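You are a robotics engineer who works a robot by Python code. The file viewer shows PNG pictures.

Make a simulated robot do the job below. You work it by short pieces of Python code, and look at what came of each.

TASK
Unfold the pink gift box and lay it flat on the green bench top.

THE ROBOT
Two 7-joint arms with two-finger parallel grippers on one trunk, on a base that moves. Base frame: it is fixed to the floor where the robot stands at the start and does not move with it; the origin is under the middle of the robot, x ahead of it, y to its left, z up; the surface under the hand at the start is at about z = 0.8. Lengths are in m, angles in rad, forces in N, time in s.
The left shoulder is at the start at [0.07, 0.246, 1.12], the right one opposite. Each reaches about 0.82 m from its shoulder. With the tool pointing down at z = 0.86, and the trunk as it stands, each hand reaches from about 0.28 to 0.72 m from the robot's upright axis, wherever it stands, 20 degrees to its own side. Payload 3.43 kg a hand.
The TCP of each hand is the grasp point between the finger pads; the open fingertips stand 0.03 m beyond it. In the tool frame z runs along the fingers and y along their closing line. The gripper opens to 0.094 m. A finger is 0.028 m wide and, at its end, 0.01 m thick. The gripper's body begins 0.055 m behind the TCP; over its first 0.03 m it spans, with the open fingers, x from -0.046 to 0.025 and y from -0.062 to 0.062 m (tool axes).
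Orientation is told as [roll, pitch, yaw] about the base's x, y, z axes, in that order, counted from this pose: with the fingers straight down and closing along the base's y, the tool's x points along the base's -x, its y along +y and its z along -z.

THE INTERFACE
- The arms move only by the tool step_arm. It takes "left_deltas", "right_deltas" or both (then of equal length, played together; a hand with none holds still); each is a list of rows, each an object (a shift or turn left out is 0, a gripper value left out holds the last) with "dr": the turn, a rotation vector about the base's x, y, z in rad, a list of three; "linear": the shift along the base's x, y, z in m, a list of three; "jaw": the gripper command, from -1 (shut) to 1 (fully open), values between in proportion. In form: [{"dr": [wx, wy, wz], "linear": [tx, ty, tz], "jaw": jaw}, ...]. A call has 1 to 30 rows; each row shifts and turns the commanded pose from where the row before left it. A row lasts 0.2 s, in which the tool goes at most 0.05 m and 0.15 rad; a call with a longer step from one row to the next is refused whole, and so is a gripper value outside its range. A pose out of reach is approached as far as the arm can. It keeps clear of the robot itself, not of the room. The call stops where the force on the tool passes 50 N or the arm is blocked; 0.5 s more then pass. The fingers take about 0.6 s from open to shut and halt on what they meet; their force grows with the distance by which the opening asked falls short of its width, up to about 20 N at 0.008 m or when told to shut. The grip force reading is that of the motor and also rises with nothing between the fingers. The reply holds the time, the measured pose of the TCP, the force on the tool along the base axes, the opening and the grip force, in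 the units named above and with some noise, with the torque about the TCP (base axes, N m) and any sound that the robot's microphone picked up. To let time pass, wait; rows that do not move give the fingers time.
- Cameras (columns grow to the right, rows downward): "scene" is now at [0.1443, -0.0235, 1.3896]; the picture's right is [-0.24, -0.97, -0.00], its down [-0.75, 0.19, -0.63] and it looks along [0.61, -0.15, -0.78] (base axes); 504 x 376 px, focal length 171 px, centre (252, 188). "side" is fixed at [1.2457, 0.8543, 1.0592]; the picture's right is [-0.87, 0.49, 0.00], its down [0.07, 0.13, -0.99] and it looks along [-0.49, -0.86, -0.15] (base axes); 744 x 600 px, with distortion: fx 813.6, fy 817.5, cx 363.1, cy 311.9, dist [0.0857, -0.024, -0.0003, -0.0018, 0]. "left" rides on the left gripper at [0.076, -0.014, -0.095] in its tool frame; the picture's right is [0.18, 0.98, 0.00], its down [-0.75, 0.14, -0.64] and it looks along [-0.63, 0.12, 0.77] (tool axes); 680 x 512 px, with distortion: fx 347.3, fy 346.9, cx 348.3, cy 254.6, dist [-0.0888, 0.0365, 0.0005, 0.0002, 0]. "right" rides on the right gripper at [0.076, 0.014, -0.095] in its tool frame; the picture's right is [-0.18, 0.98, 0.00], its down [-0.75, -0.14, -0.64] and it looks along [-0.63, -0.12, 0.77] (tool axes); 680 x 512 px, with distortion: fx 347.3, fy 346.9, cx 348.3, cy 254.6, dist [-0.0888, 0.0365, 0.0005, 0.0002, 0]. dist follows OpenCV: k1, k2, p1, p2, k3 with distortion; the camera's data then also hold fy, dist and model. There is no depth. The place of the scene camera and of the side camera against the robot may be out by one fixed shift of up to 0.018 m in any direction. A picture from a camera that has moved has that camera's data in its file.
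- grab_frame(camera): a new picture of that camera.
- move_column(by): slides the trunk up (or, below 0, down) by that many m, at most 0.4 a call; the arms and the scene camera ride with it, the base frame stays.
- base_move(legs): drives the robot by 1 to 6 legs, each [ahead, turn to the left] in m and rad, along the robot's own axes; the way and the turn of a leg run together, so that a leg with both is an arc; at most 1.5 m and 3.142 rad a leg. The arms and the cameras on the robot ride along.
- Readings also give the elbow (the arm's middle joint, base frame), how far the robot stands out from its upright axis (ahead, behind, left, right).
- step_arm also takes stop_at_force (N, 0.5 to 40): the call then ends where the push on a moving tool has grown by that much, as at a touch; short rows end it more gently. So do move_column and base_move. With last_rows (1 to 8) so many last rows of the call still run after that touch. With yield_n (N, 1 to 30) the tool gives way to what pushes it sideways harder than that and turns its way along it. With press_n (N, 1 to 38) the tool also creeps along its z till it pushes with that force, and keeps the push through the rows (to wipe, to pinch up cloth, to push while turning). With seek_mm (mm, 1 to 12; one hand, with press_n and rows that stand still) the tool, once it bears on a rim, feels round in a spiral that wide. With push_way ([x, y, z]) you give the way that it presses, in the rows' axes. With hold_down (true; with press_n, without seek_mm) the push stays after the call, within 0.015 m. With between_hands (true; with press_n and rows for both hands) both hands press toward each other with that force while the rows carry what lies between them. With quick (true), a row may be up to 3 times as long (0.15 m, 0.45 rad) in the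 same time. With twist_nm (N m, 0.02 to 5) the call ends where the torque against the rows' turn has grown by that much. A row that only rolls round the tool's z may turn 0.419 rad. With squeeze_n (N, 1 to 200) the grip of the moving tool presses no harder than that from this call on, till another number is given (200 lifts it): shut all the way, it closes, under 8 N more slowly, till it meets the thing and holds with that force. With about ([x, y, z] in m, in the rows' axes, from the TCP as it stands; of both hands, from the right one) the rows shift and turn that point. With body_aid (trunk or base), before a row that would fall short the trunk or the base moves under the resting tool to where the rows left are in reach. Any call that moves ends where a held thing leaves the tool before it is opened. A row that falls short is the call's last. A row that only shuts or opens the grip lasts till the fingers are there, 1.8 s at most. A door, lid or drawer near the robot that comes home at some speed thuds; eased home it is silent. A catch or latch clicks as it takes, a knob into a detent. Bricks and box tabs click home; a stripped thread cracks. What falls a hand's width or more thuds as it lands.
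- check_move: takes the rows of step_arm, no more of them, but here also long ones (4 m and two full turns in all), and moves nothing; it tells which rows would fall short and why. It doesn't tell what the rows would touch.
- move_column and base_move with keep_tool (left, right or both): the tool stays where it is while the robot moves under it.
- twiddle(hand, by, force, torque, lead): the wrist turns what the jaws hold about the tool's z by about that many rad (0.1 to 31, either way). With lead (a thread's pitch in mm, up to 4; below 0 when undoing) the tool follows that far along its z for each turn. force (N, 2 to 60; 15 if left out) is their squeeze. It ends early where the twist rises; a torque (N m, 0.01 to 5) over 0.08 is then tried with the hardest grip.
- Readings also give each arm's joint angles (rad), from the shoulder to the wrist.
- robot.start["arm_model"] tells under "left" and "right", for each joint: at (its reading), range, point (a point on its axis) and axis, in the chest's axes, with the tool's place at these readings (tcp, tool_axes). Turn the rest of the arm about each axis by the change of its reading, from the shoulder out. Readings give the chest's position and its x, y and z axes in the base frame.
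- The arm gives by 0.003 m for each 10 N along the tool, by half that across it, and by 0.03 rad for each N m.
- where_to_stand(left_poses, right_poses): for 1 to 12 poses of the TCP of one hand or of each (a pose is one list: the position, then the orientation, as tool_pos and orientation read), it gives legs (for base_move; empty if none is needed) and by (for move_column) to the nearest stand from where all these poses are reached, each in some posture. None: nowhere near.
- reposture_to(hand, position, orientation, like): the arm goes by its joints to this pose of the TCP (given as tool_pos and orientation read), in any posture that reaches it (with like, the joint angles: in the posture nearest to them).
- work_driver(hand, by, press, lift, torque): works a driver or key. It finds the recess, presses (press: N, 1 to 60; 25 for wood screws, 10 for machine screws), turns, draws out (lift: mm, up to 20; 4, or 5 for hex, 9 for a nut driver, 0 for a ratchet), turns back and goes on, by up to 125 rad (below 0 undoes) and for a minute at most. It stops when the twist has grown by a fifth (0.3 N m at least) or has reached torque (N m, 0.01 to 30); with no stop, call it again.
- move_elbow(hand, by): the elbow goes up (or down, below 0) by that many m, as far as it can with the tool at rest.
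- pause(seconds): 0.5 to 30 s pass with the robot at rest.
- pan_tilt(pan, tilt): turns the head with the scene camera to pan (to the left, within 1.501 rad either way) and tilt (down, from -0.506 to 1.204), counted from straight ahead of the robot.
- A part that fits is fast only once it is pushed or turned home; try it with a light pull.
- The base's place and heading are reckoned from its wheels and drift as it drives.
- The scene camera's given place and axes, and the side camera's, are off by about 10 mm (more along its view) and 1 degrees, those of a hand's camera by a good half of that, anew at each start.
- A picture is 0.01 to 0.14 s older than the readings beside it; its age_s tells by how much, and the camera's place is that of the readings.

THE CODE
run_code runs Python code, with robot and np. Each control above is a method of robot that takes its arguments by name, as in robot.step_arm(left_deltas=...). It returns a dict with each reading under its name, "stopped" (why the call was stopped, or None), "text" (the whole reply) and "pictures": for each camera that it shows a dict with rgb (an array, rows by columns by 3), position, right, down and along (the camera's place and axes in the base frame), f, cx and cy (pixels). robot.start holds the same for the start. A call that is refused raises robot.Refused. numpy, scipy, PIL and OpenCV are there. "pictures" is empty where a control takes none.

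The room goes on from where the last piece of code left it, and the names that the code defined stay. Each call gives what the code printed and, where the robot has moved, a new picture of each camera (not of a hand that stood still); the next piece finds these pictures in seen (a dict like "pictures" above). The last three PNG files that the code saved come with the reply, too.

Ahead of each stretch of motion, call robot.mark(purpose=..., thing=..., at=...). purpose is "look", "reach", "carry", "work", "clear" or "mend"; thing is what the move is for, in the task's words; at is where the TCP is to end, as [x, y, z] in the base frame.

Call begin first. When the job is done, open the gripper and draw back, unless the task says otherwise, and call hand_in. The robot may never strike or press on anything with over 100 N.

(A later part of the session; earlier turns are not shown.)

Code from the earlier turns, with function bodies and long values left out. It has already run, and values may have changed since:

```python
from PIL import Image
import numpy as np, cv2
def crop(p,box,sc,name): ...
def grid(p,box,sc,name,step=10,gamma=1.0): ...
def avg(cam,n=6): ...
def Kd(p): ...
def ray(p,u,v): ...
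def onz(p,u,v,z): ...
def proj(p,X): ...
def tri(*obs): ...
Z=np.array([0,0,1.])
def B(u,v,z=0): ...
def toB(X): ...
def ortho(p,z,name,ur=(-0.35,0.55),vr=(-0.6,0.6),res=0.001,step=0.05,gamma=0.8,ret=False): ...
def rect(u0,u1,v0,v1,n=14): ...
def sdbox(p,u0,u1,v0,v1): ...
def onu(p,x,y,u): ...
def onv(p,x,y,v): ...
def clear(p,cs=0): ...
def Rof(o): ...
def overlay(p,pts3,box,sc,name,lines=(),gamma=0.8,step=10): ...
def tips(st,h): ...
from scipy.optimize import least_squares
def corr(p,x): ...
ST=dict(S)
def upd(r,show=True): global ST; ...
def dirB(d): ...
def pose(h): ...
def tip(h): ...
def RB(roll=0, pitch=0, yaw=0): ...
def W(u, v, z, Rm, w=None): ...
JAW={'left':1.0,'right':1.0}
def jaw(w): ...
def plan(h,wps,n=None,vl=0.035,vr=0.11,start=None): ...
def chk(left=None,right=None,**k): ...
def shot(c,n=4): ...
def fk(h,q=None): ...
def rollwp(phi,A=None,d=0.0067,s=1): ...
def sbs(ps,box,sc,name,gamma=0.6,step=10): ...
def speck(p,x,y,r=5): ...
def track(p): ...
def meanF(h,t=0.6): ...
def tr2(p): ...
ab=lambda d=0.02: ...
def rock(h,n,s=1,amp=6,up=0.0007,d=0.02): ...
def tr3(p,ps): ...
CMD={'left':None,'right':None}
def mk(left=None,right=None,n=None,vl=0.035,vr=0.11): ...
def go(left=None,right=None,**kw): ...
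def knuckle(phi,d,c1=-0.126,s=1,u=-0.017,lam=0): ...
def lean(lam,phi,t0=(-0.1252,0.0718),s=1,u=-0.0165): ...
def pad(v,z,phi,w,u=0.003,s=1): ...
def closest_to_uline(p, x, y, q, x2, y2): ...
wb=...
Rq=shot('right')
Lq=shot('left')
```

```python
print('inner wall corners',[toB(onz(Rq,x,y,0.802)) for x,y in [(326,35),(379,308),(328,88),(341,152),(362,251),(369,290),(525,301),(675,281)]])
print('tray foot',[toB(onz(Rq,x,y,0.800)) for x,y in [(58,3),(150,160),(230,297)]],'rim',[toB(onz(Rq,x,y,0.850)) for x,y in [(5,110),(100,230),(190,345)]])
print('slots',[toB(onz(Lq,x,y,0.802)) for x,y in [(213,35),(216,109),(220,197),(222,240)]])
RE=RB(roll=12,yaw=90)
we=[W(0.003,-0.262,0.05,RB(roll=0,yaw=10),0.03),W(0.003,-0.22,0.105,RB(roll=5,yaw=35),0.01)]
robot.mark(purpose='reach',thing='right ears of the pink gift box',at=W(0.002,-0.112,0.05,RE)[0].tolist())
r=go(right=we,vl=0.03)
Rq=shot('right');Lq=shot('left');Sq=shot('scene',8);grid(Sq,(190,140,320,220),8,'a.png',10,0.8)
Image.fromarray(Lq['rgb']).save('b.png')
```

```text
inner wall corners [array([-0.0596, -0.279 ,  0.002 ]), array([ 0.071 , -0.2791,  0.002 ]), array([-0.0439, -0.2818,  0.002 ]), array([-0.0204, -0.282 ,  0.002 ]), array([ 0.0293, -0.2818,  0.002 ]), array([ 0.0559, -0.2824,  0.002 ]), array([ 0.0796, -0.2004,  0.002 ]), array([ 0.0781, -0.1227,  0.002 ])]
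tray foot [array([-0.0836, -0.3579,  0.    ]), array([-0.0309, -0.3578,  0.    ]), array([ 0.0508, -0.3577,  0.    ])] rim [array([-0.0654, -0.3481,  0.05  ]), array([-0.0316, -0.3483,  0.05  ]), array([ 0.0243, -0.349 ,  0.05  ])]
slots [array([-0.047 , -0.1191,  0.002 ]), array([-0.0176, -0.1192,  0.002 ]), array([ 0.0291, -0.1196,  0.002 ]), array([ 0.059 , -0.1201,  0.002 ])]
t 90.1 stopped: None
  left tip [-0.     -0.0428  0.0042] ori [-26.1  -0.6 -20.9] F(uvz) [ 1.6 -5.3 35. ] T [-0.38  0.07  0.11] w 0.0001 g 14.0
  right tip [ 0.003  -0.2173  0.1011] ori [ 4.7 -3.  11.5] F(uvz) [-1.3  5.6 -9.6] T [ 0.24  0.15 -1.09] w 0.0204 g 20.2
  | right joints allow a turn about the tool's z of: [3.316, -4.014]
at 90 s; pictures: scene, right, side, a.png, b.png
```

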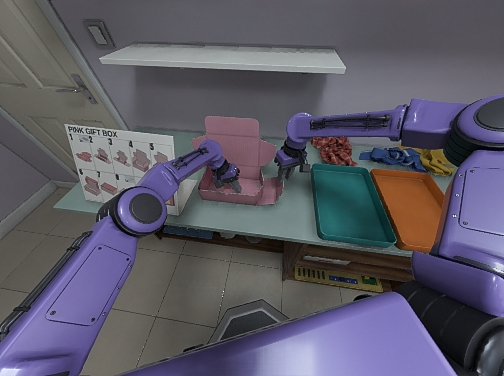

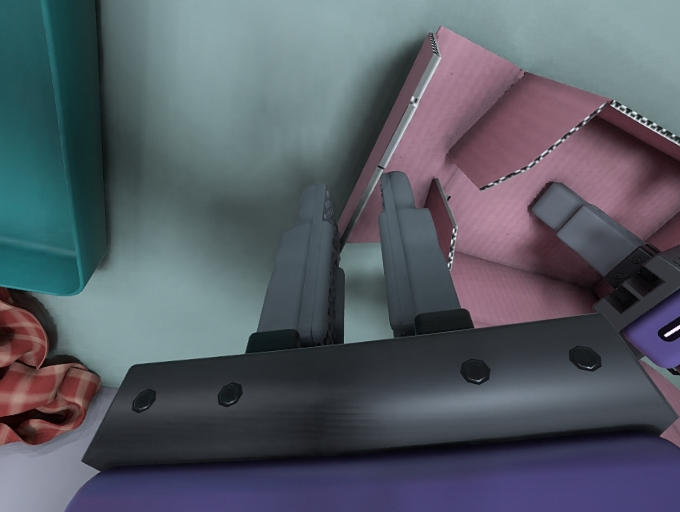

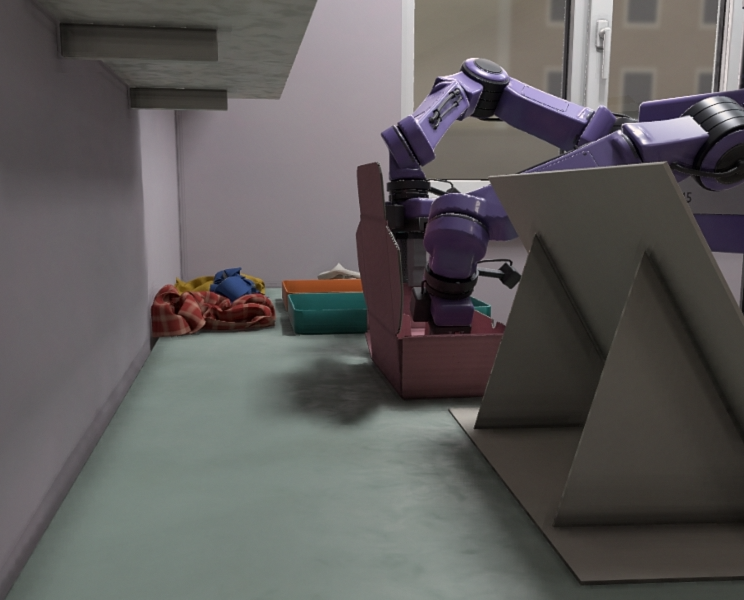

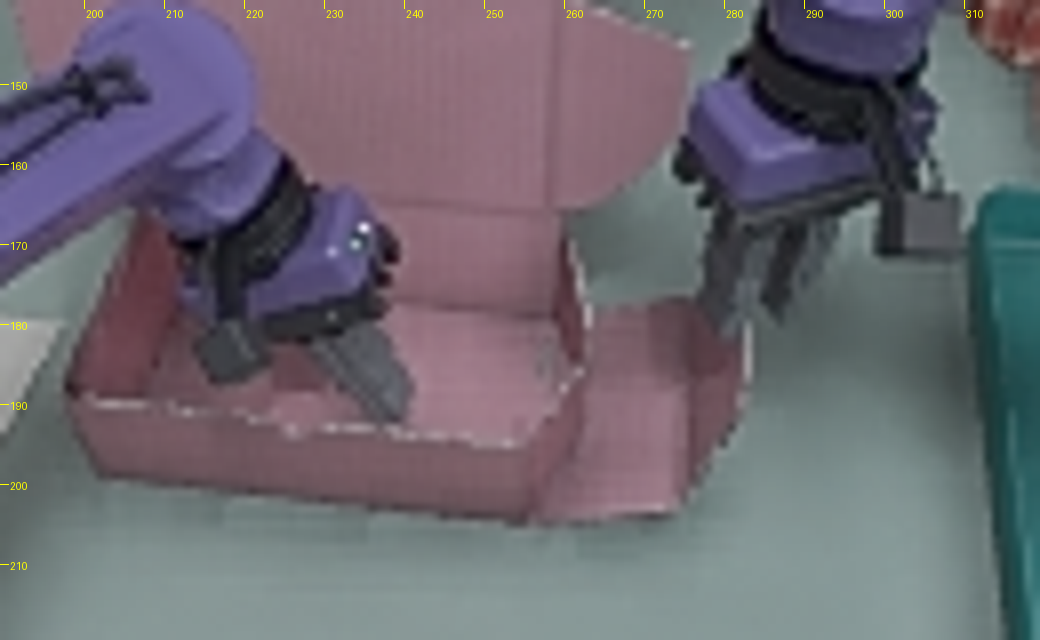

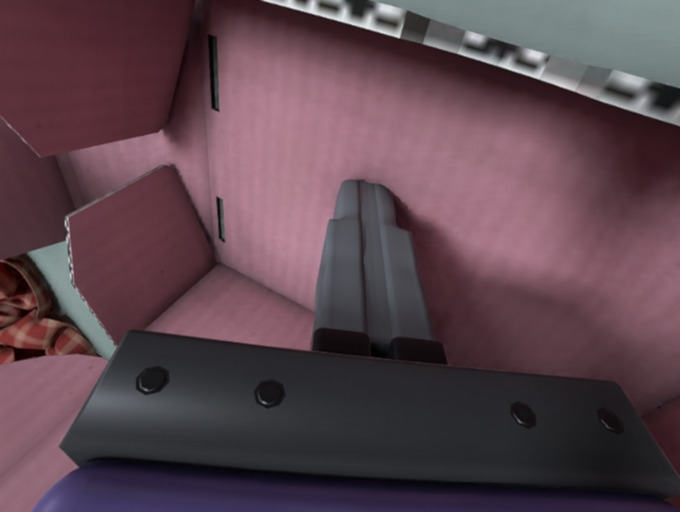

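```python
robot.mark(purpose='mend',thing='free the right inner wall from the jaws',at=W(0.0,-0.235,0.125,RB())[0].tolist())
r=upd(robot.step_arm(right_deltas=[{'jaw':jaw(0.06),'dr':(Z*-0.1).tolist()}]*2),False);JAW['right']=jaw(0.06)
CMD['right']=None
r=go(right=[W(-0.005,-0.235,0.125,RB(),0.06)],n=4)
Rq=shot('right');Lq=shot('left');Sq=shot('scene',8);grid(Sq,(190,140,320,220),8,'a.png',10,0.8)
Image.fromarray(Lq['rgb']).save('b.png')
```

```text
t 93.4 stopped: None
  left tip [-0.0001 -0.0429  0.0042] ori [-26.   -0.7 -21. ] F(uvz) [ 3.1 -4.9 34.5] T [-0.35  0.02  0.11] w 0.0001 g 14.0
  right tip [-0.006  -0.2359  0.1243] ori [  0.3   0.2 -21.5] F(uvz) [-0.1  0.7 -0.6] T [0.   0.   0.02] w 0.0593 g 0.0
  | right joints allow a turn about the tool's z of: [2.618, -4.887]
at 93 s; pictures: scene, right, side, a.png, b.png
```

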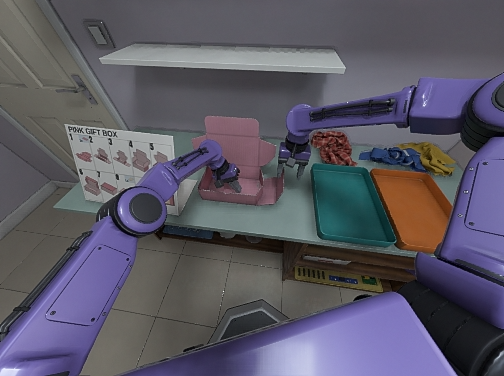

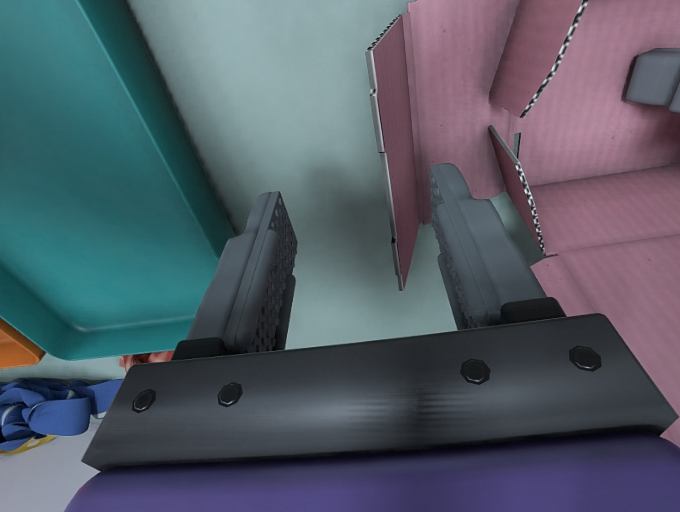

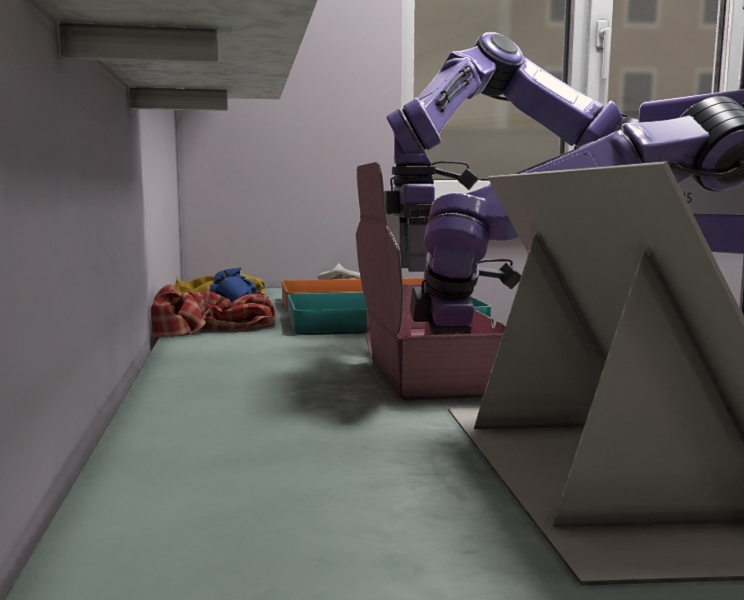

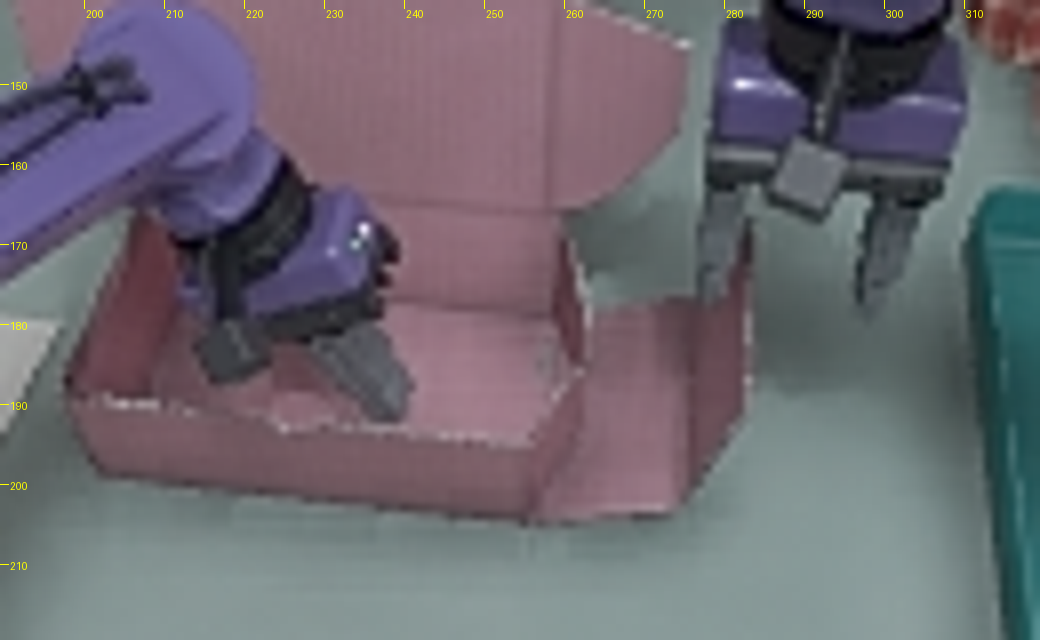

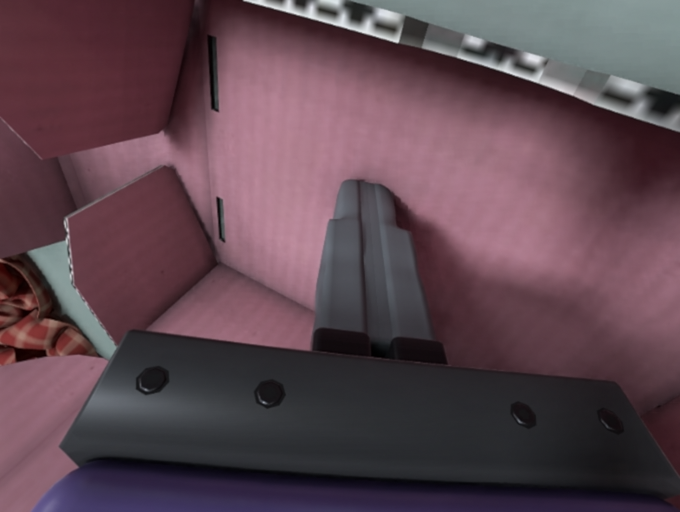

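```python
grid(Rq,(340,0,600,320),3.4,'a.png',10,0.7)
print('back corners: free edge',onu(Rq,402,290,0.071),'c2',onu(Rq,421,224,0.071),'c1',onu(Rq,430,223,0.0785),'b',onu(Rq,503,193,0.078))
print('front: free',onu(Rq,366,50,-0.060),'c2',onu(Rq,402,13,-0.060))
print('ears',tri((Rq,522,117),(Lq,42,157)),tri((Rq,518,165),(Lq,67,218)))
for X in (tri((Rq,522,117),(Lq,42,157))[0],tri((Rq,518,165),(Lq,67,218))[0]): print(toB(X))
```

```text
back corners: free edge [ 0.071  -0.2201  0.1007] c2 [ 0.071  -0.1982  0.0369] c1 [ 0.0785 -0.1899  0.0271] b [ 0.078  -0.125   0.0014]
front: free [-0.06   -0.2222  0.0983] c2 [-0.06   -0.1952 -0.0038]
ears (array([ 0.5533, -0.1626,  0.8641]), [0.0004, 0.0004]) (array([ 0.5787, -0.1722,  0.8648]), [0.0003, 0.0003])
[-0.0089 -0.1444  0.0641]
[ 0.0183 -0.144   0.0648]
at 93 s; pictures: a.png
```

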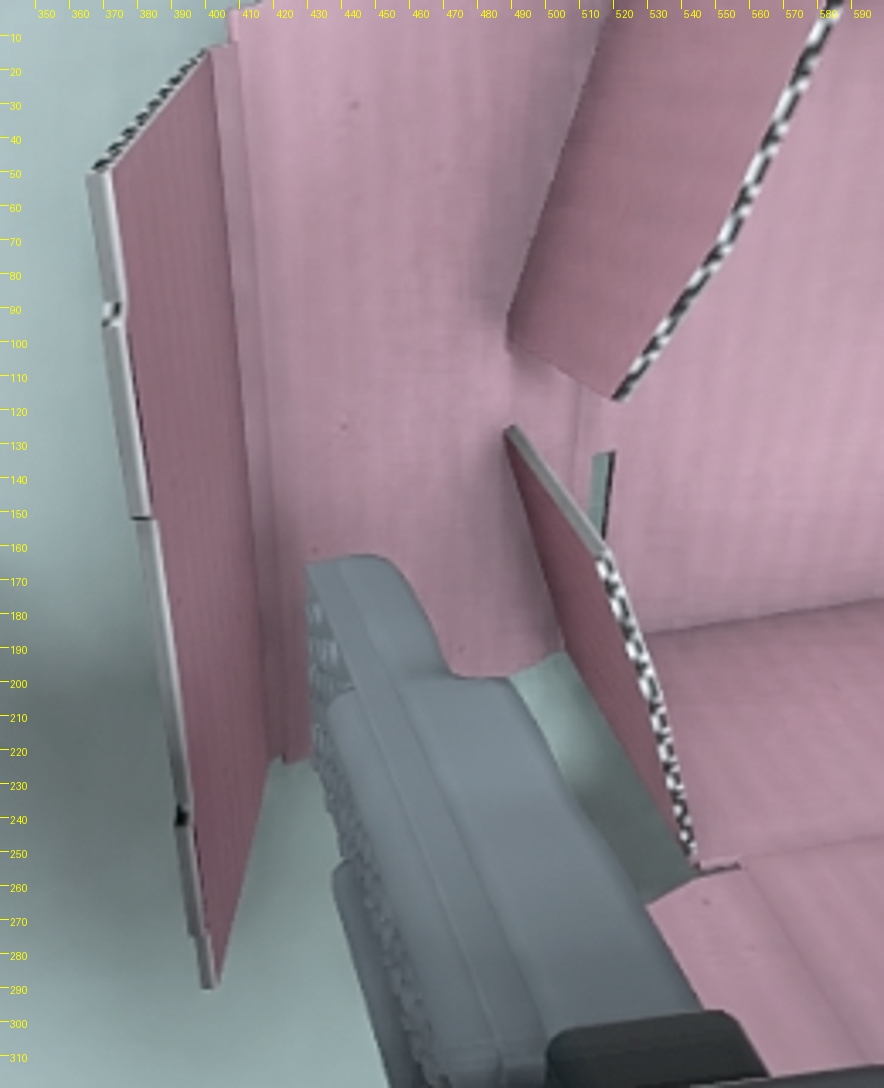

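```python
robot.mark(purpose='work',thing='right side of the pink gift box: press its creases flat',at=W(0.0,-0.204,0.002,RB())[0].tolist())
r=go(right=[W(0.0,-0.198,0.118,RB(),0.0)],n=4,show=False)
r=go(right=[W(0.0,-0.198,0.075,RB(),0.0),W(0.0,-0.226,0.04,RB(),0.0),W(0.0,-0.224,0.012,RB(),0.0),W(0.0,-0.206,0.0035,RB(),0.0)],vl=0.02)
r=upd(robot.step_arm(right_deltas=[{}]*22,press_n=28));CMD['right']=None
Rq=shot('right')
r=go(right=[W(-0.005,-0.20,0.04,RB(),0.0),W(-0.01,-0.195,0.115,RB(),0.0)],vl=0.03)
Rq2=shot('right');Sq=shot('scene',8);grid(Sq,(190,140,320,220),8,'a.png',10,0.8)
Image.fromarray(Rq['rgb']).save('b.png')
```

```text
t 98.1 stopped: None
  left tip [-0.0001 -0.0428  0.0042] ori [-26.   -0.8 -21. ] F(uvz) [ 3.6 -4.2 33.6] T [-0.33  0.03  0.08] w 0.0001 g 14.3
  right tip [-0.     -0.2074  0.0045] ori [ -0.1   0.3 -21.4] F(uvz) [-0.6 -2.1  3.5] T [-0.08  0.02 -0.01] w 0.0 g 15.6
  | right joints allow a turn about the tool's z of: [2.618, -4.538]
t 102.7 stopped: None
  left tip [-0.0003 -0.0425  0.0043] ori [-25.9  -1.4 -20.9] F(uvz) [10.7 -5.1 32.1] T [-0.34 -0.17  0.09] w 0.0001 g 13.7
  right tip [-0.0001 -0.2072  0.0031] ori [ -0.1   0.  -21.5] F(uvz) [-1.9 -8.  28.5] T [-0.22  0.05  0.05] w 0.0 g 16.0
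  | right joints allow a turn about the tool's z of: [2.793, -4.538]
t 104.3 stopped: None
  left tip [-0.0003 -0.0425  0.0041] ori [-25.9  -0.8 -20.9] F(uvz) [ 3.  -4.9 35. ] T [-0.37  0.09  0.12] w 0.0001 g 13.9
  right tip [-0.0101 -0.1942  0.1031] ori [  0.1   0.2 -21.5] F(uvz) [0.2 0.2 0.5] T [-0.02 -0.04  0.02] w 0.0 g 15.3
  | right joints allow a turn about the tool's z of: [2.443, -4.887]
at 104 s; pictures: scene, right, side, a.png, b.png
```

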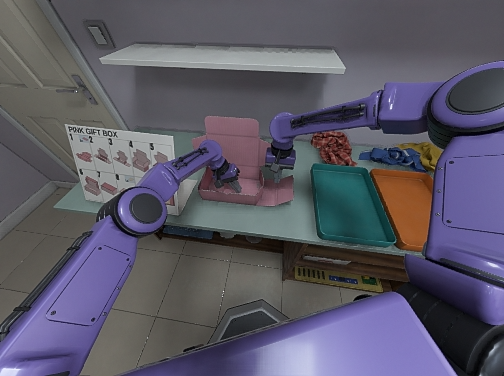

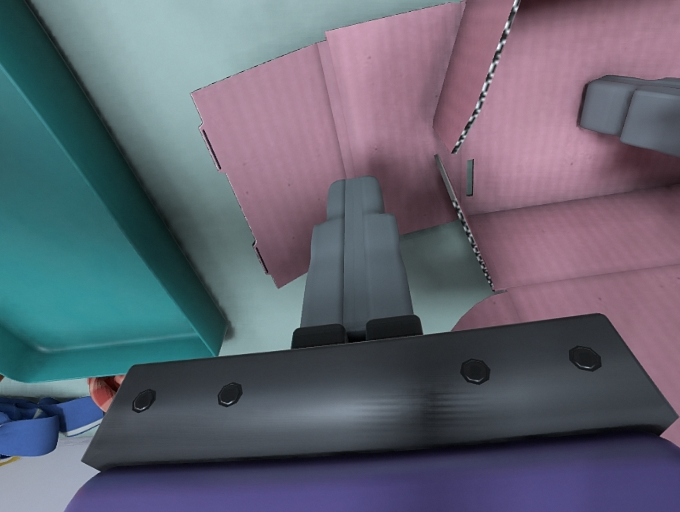

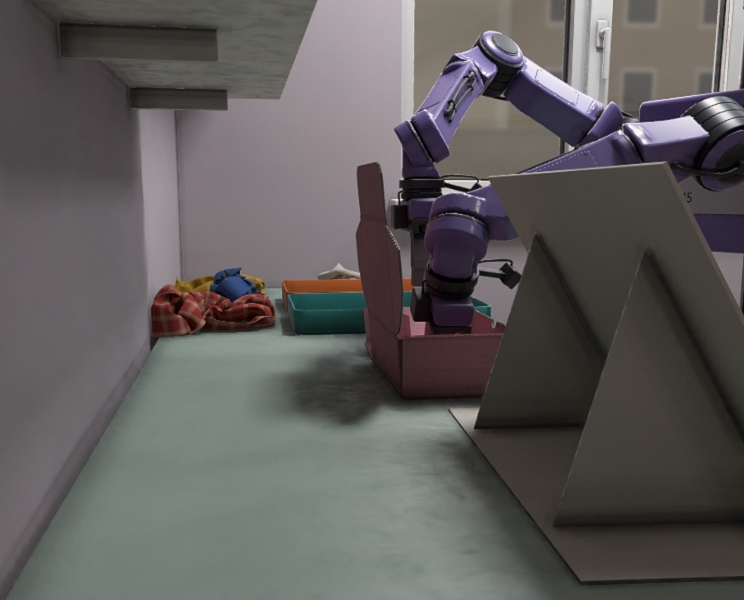

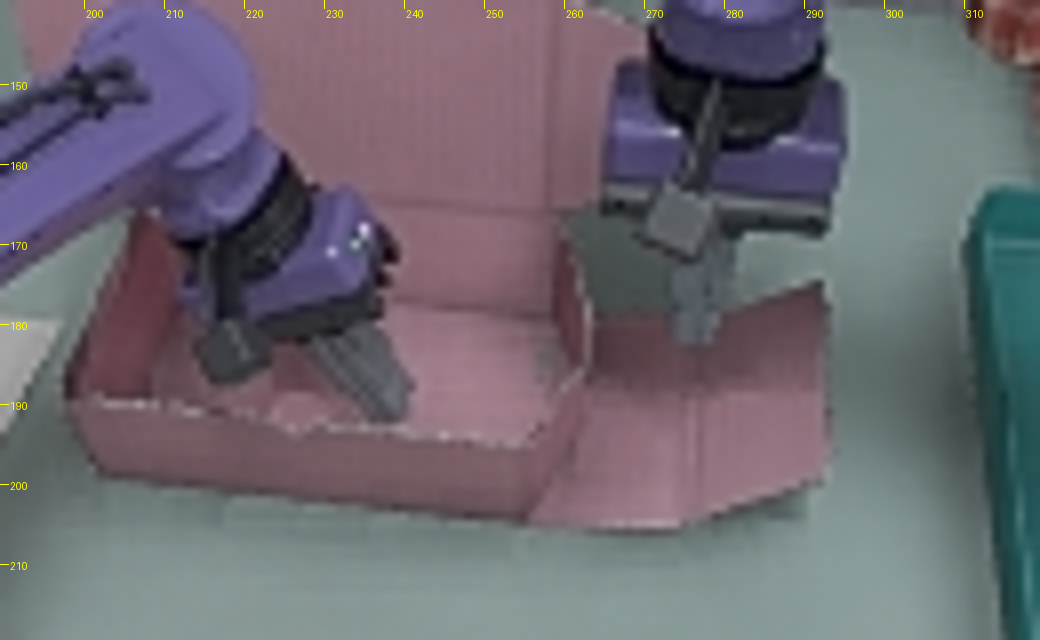

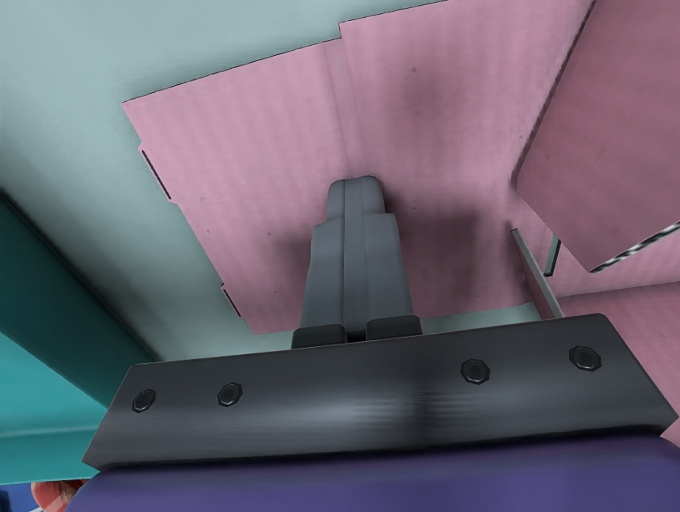

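```python
print('free',onu(Rq2,277,288,0.071),onu(Rq2,191,94,-0.060),'c1',onu(Rq2,324,31,-0.066),'c2',onu(Rq2,316,43,-0.060),'outer back',onu(Rq2,400,235,0.078),onu(Rq2,455,221,0.078))
def arm_pts(b,k,s=-1,vb=-0.1245):
    c1=np.array([vb+s*0.0755*np.cos(b),0.002+0.0755*np.sin(b)]); c2=c1+0.0066*np.array([s*np.cos(b+k/2),np.sin(b+k/2)]); e=c2+0.0722*np.array([s*np.cos(b+k),np.sin(b+k)])
    return c1,c2,e
def f(x):
    c1,c2,e=arm_pts(x[0],x[1],vb=-0.1245+x[2]); du=x[3]
    P3=[B(0.071+du,*e),B(-0.060+du,*e),B(-0.066+du,*c1),B(-0.060+du,*c2)]
    return np.r_[(proj(Rq2,np.array(P3))-np.array([(277,288),(191,94),(324,31),(316,43)])).ravel(),x[2:]/0.001]
r=least_squares(f,[0.1,0.3,0,0]);print(np.degrees(r.x[:2]),r.x[2:],r.fun)
```

```text
free [ 0.071  -0.2613  0.0608] [-0.06   -0.2555  0.0739] c1 [-0.066  -0.1995  0.0174] c2 [-0.06   -0.206   0.0068] outer back [ 0.078  -0.1726  0.0129] [ 0.078  -0.1288  0.0052]
[ 7.6207 32.255 ] [-0.0003  0.0007] [ 0.5511  0.8109 -0.5486 -3.8074  0.4725  0.1427 -0.2634  3.4514 -0.327
  0.6509]
at 104 s; pictures: none, as the robot has not moved
```

```python
robot.mark(purpose='work',thing='right side of the pink gift box: hold its creases flat',at=W(0.0,-0.215,0.002,RB())[0].tolist())
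r=go(right=[W(-0.004,-0.215,0.05,RB(),0.0),W(0.0,-0.214,0.003,RB(),0.0)],vl=0.025,show=False)
r=upd(robot.step_arm(right_deltas=[{}]*5,press_n=10),False);CMD['right']=None
r=upd(robot.pause(seconds=15))
r=go(right=[W(-0.005,-0.205,0.04,RB(),0.0),W(-0.01,-0.195,0.105,RB(),0.0)],vl=0.03)
Rq3=shot('right')
sbs([Rq2,Rq3],(160,0,520,320),2.5,'a.png',0.7,20)
```

```text
t 122.5 stopped: None
  left tip [-0.001  -0.0421  0.0038] ori [-26.1  -1.  -20.9] F(uvz) [ 7.  -5.6 35.8] T [-0.33 -0.06  0.11] w 0.0001 g 13.7
  right tip [-0.0022 -0.2129  0.0035] ori [  0.1   0.1 -21.3] F(uvz) [-1.7 -3.3 10.6] T [0.01 0.08 0.  ] w 0.0 g 15.6
t 124.0 stopped: None
  left tip [-0.0011 -0.042   0.0037] ori [-26.1  -0.8 -21.1] F(uvz) [ 2.4 -6.5 36.6] T [-0.35  0.08  0.07] w 0.0001 g 13.7
  right tip [-0.0089 -0.1952  0.1001] ori [  0.2   0.1 -21.5] F(uvz) [-0.3 -0.6 -0.1] T [0.01 0.04 0.01] w 0.0 g 15.7
  | right joints allow a turn about the tool's z of: [2.443, -4.887]
at 124 s; pictures: scene, right, side, a.png
```

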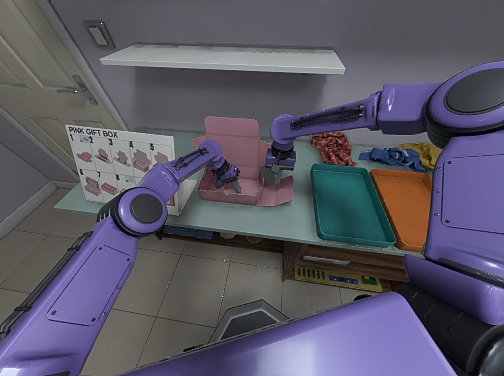

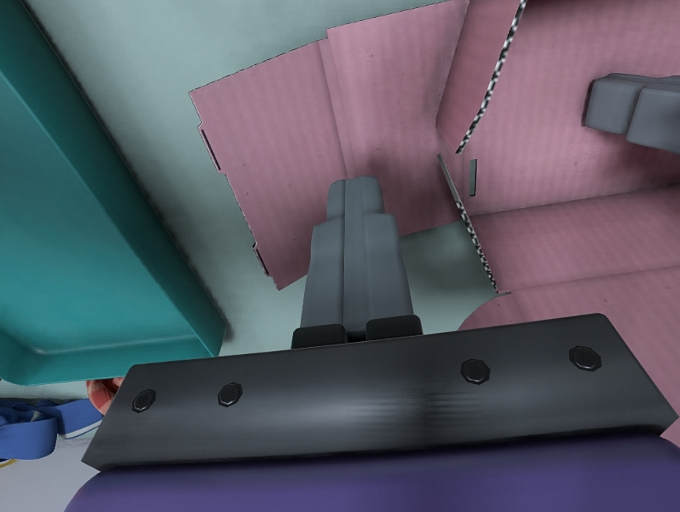

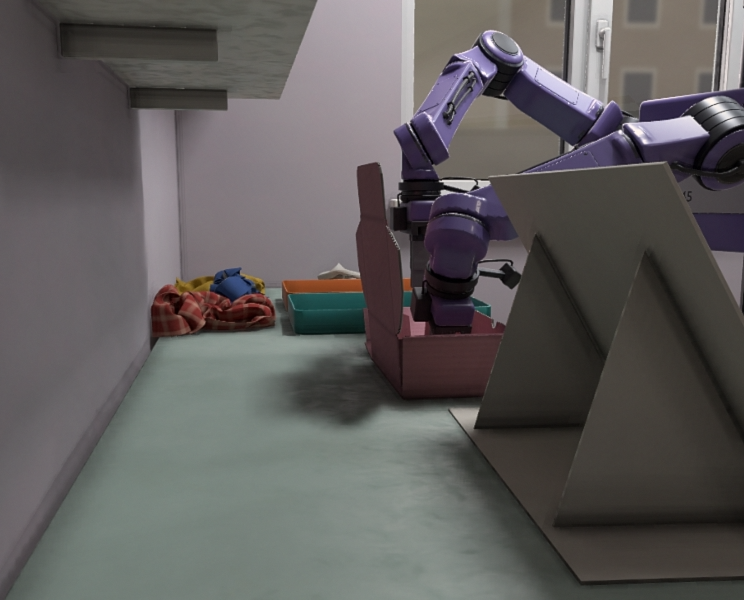

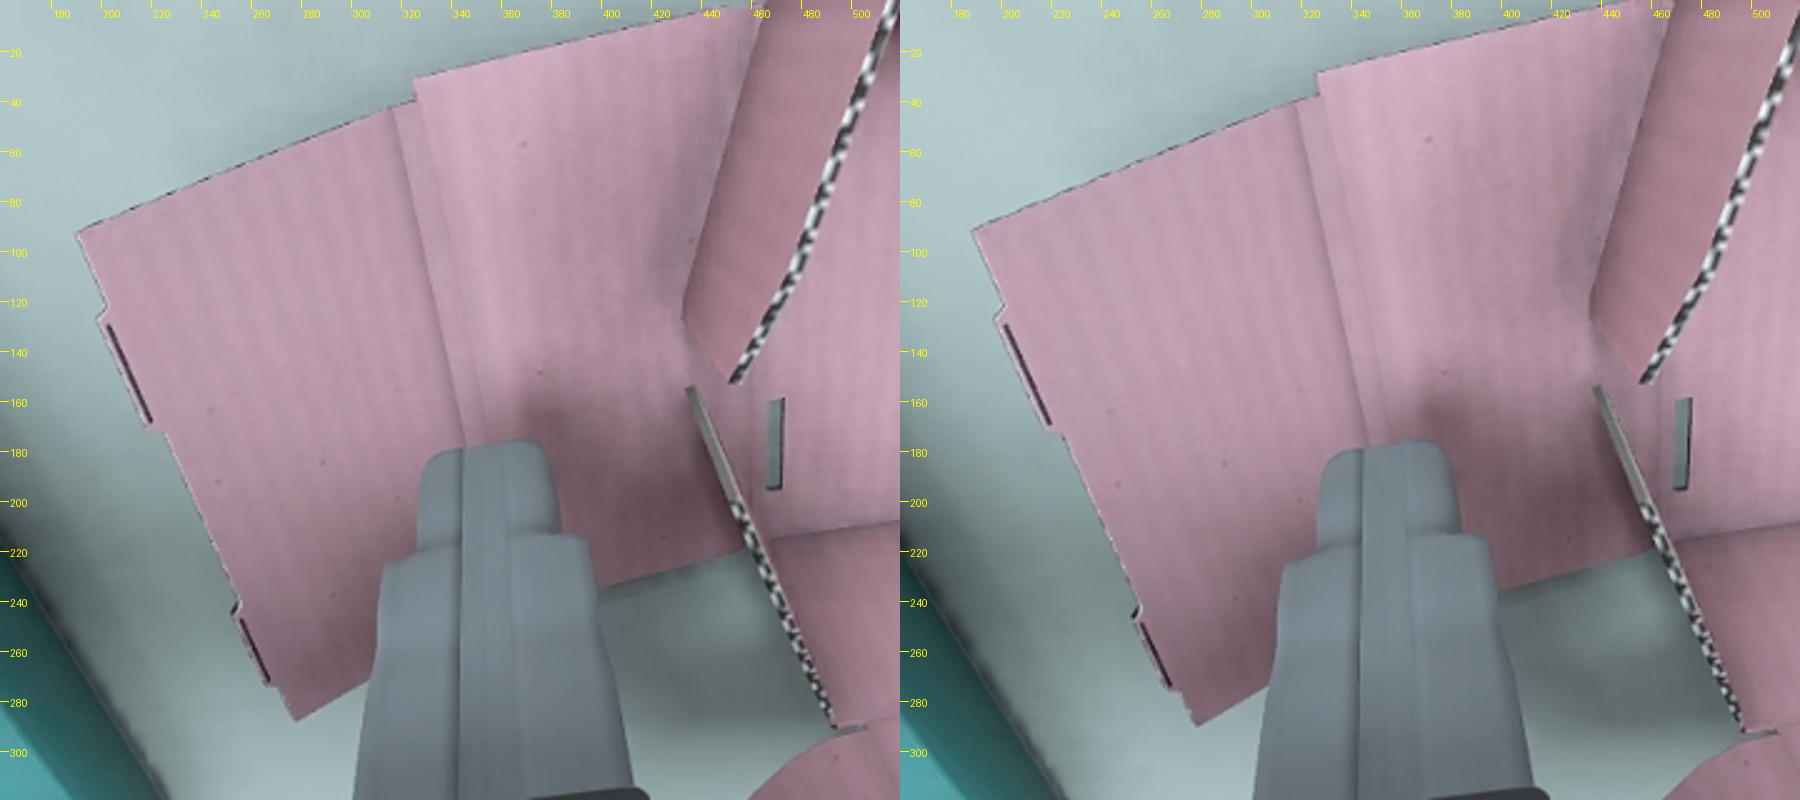

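```python
def plate(Kv,Kz,slope,dist=0.062,s=-1,u=0.005,w=None):
    a=np.radians(slope); return W(u,Kv+s*dist*np.cos(a),Kz+dist*np.sin(a),RB(roll=-s*(90-slope)),w)
def Kt(t): a=np.radians(5.4+t); return 0.112-0.308*np.cos(a),0.308*np.sin(a)
CMD['left']=None;CMD['right']=None
wa=[W(0.0,-0.245,0.112,RB(roll=20),0.03),W(0.005,-0.272,0.082,RB(roll=36),0.04),W(0.005,-0.247,0.047,RB(roll=36),0.036)]
wl=[W(-0.006,-0.03,0.05,RB(roll=-22),0.0),W(-0.015,0.03,0.11,RB(roll=-5),0.02),W(-0.017,0.06,0.13,RB(roll=10),0.04)]
wlift=[plate(*Kt(0),48),plate(*Kt(8),36),plate(*Kt(18),20),plate(*Kt(28),5)]
chk(left=wl,right=wa+wlift,vl=0.05,vr=0.15,n=30)
robot.mark(purpose='reach',thing='free edge of the right inner wall',at=wa[-1][0].tolist())
r=go(left=wl,right=wa,vl=0.025)
Rq=shot('right');grid(Rq,(230,20,520,330),3,'a.png',10,0.7)
```

```text
every row is in reach
t 127.5 stopped: None
  left tip [-0.0181  0.0631  0.1117] ori [ 10.9   0.8 -21. ] F(uvz) [ 0.2  0.7 -0.7] T [-0.01 -0.    0.01] w 0.0401 g 0.0
  right tip [ 0.0073 -0.2474  0.0478] ori [ 35.9   0.5 -21.5] F(uvz) [ 0.   0.2 -0.1] T [0.04 0.04 0.  ] w 0.0362 g 0.0
  | left joints allow a turn about the tool's z of: [4.014, -1.047]
  | right joints allow a turn about the tool's z of: [3.316, -3.84]
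at 128 s; pictures: scene, right, left, side, a.png
```

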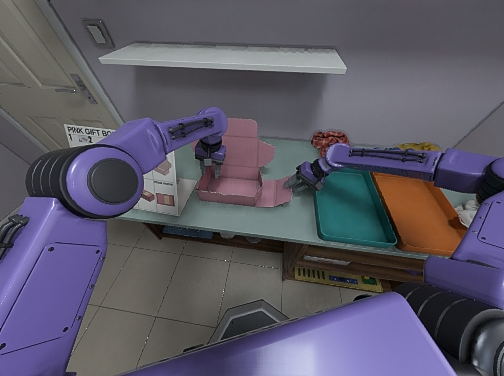

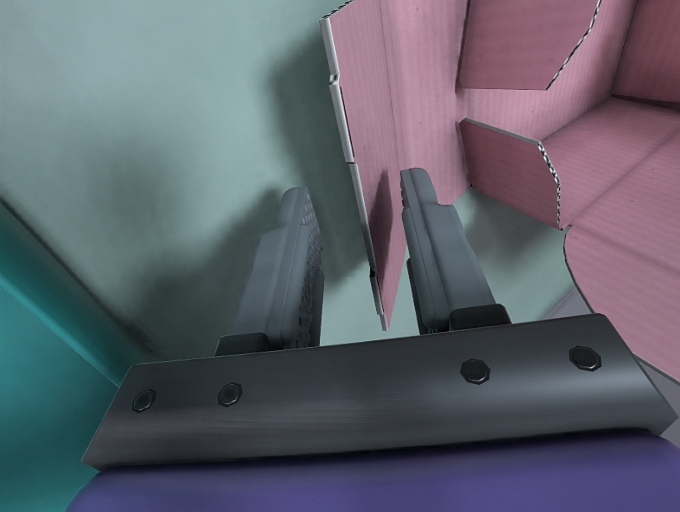

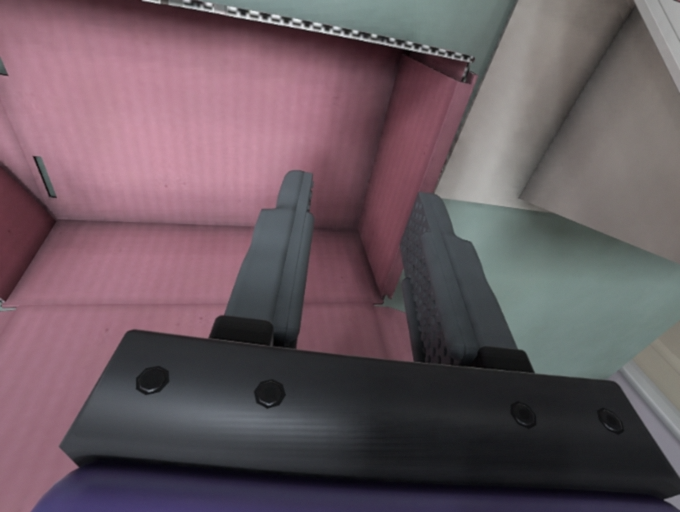

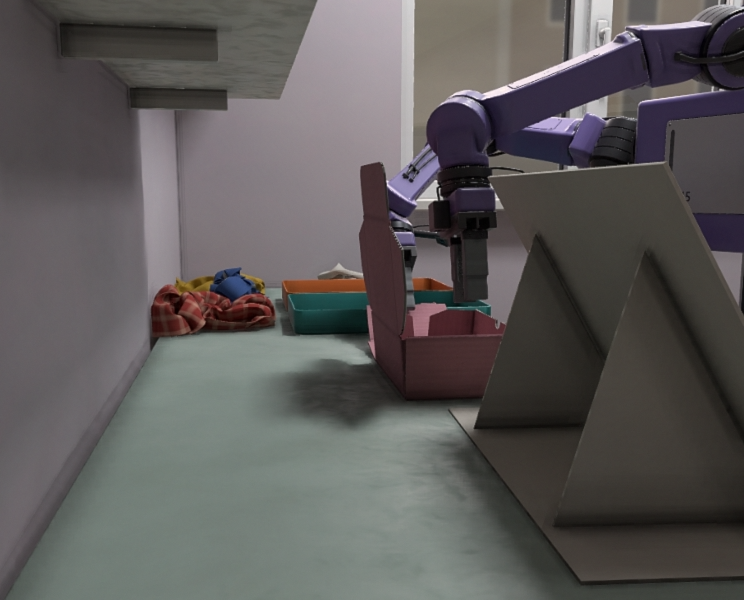

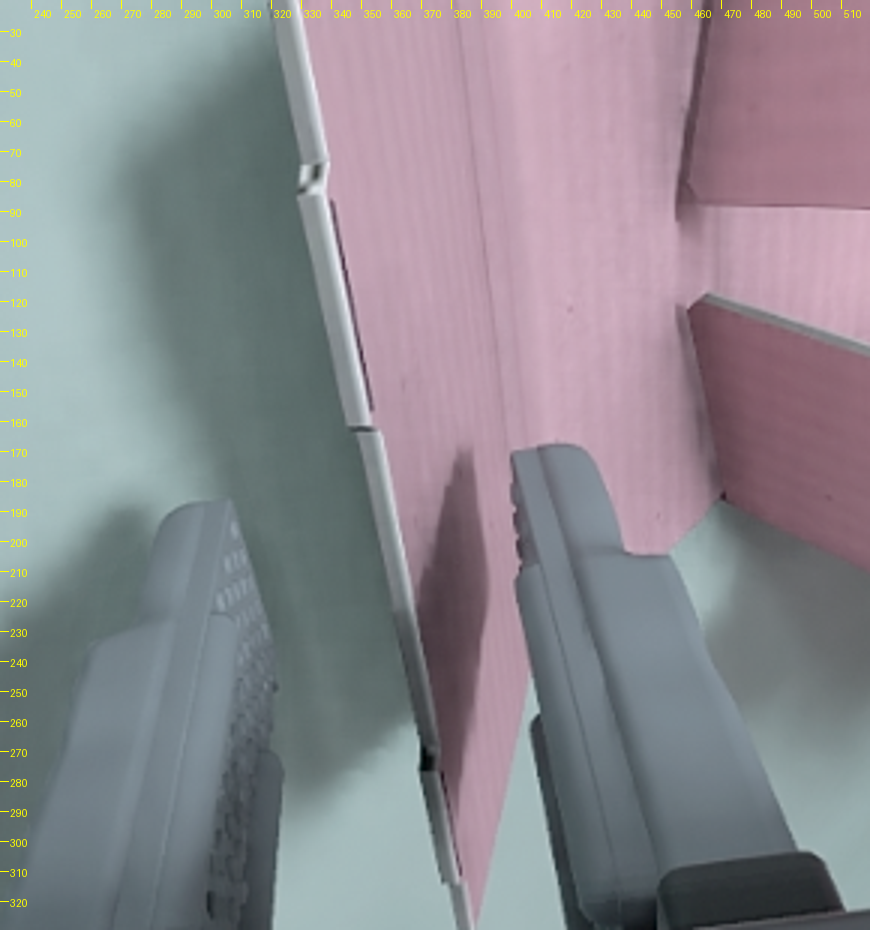

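```python
Lq=shot('left');CMD['left']=None
print('free',onu(Rq,385,329,0.071),onu(Rq,385,329,0.068),onu(Rq,322,18,-0.060),onu(Rq,322,18,-0.063))
print('slot',[toB(onz(Lq,x,y,0.802)) for x,y in [(37,157),(52,196),(55,220),(358,229)]],'left top',[toB(onz(Lq,x,y,0.877)) for x,y in [(476,75),(456,82),(384,299)]])
print('card base',[toB(onz(Lq,x,y,0.803)) for x,y in [(436,197),(515,5),(523,199)]])
```

```text
free [ 0.071  -0.2513  0.06  ] [ 0.068  -0.2525  0.062 ] [-0.06   -0.2223  0.0112] [-0.063  -0.2451  0.0487]
slot [array([ 0.0258, -0.1138,  0.002 ]), array([ 0.0539, -0.1141,  0.002 ]), array([ 0.0739, -0.1183,  0.002 ]), array([0.0709, 0.1047, 0.002 ])] left top [array([-0.0708,  0.1129,  0.077 ]), array([-0.0664,  0.1046,  0.077 ]), array([0.0752, 0.1083, 0.077 ])]
card base [array([0.0341, 0.1635, 0.003 ]), array([-0.1018,  0.1661,  0.003 ]), array([0.0284, 0.2488, 0.003 ])]
at 128 s; pictures: none, as the robot has not moved
```

```python
def Kt(t): a=np.radians(5.4+t); return 0.118-0.308*np.cos(a),0.308*np.sin(a)
r=go(right=[W(0.005,-0.238,0.051,RB(roll=37),0.014)],n=2,show=False)
r=upd(robot.step_arm(right_deltas=[{'jaw':-1}],squeeze_n=14));JAW['right']=-1
robot.mark(purpose='work',thing='right double crease of the pink gift box: bend it back',at=plate(*Kt(27),5)[0].tolist())
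r=go(right=[plate(*Kt(0),48),plate(*Kt(8),36),plate(*Kt(17),22)],vl=0.02)
Lq=shot('left');Image.fromarray(Lq['rgb']).save('a.png')
```

```text
t 129.6 stopped: None
  left tip [-0.0181  0.0632  0.1116] ori [ 10.9   0.8 -21. ] F(uvz) [-0.1  0.3 -0.1] T [-0.01 -0.02  0.  ] w 0.0401 g 0.0
  right tip [ 0.0057 -0.2378  0.0514] ori [ 36.8   0.1 -21.4] F(uvz) [ 1.2 -0.1  1.2] T [-0.02 -0.04 -0.02] w 0.0021 g 12.8
  | right joints allow a turn about the tool's z of: [3.316, -3.84]
t 131.5 stopped: None
  left tip [-0.018   0.0633  0.1115] ori [ 10.9   0.8 -21. ] F(uvz) [ 0.2 -0.1  0.5] T [ 0.01 -0.02 -0.02] w 0.0401 g 0.1
  right tip [ 0.0051 -0.2244  0.1407] ori [ 67.6   0.1 -21.4] F(uvz) [-0.4 -0.5 -0.8] T [-0.05  0.    0.04] w 0.0022 g 12.1
  | right joints allow a turn about the tool's z of: [3.491, -3.316]
at 132 s; pictures: scene, right, side, a.png
```

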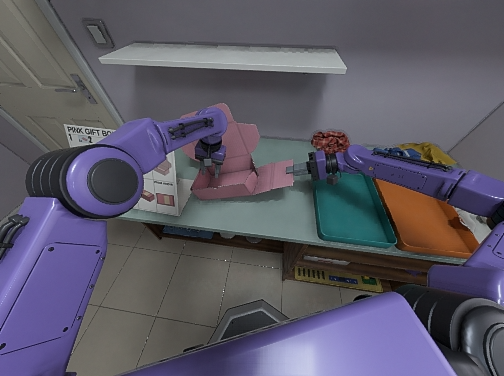

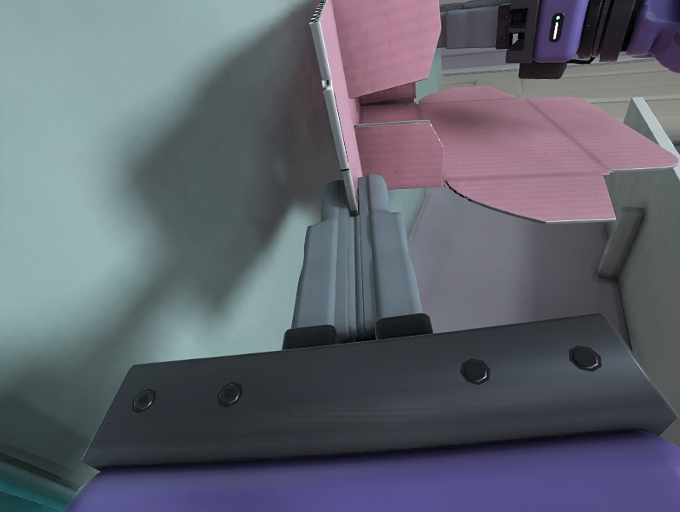

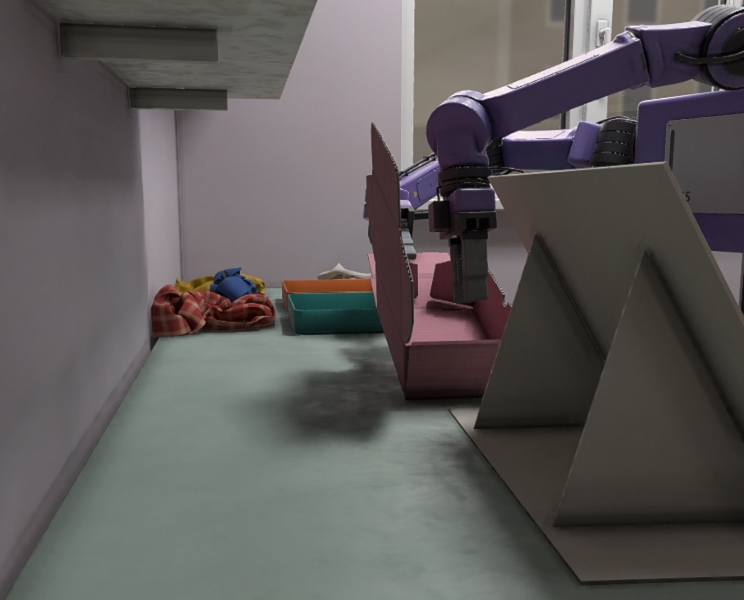

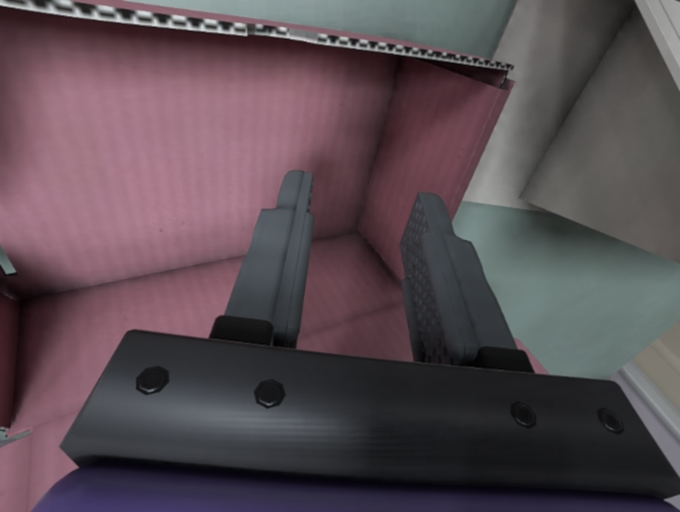

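```python
a=onu(Lq,18,300,0.0735);b=onu(Lq,358,233,0.071);print(a,b,np.degrees(np.arctan2(a[2]-b[2],b[1]-a[1])))
K=np.array(Kt(17));print('outer slope',np.degrees(np.arctan2(K[1]-a[2],a[1]-0.003-K[0])))
print(np.array([toB(p) for p in fk('right')]))
r=go(right=[plate(*Kt(27),4)],vl=0.02)
Lq=shot('left');Image.fromarray(Lq['rgb']).save('a.png')
```

```text
[ 0.0735 -0.1059  0.0779] [0.071  0.1038 0.0072] 18.610499617938565
outer slope 34.335248325439004
[[-0.4534 -0.335   0.3201]
 [-0.428  -0.3995  0.32  ]
 [-0.3799 -0.4714  0.3266]
 [-0.2438 -0.6245  0.3327]
 [-0.1499 -0.576   0.2983]
 [ 0.0059 -0.4278  0.2244]
 [ 0.0057 -0.3769  0.2035]
 [ 0.0051 -0.252   0.1522]]
t 133.0 stopped: None
  left tip [-0.018   0.0633  0.1115] ori [ 10.9   0.8 -21. ] F(uvz) [-0.1  0.1  0.1] T [ 0.01  0.01 -0.01] w 0.0401 g 0.0
  right tip [ 0.0062 -0.2038  0.1694] ori [ 85.8   0.2 -21.3] F(uvz) [-0.1  0.3 -0.9] T [-0.1   0.    0.02] w 0.0022 g 12.0
  | right joints allow a turn about the tool's z of: [3.491, -2.967]
at 133 s; pictures: scene, right, side, a.png
```

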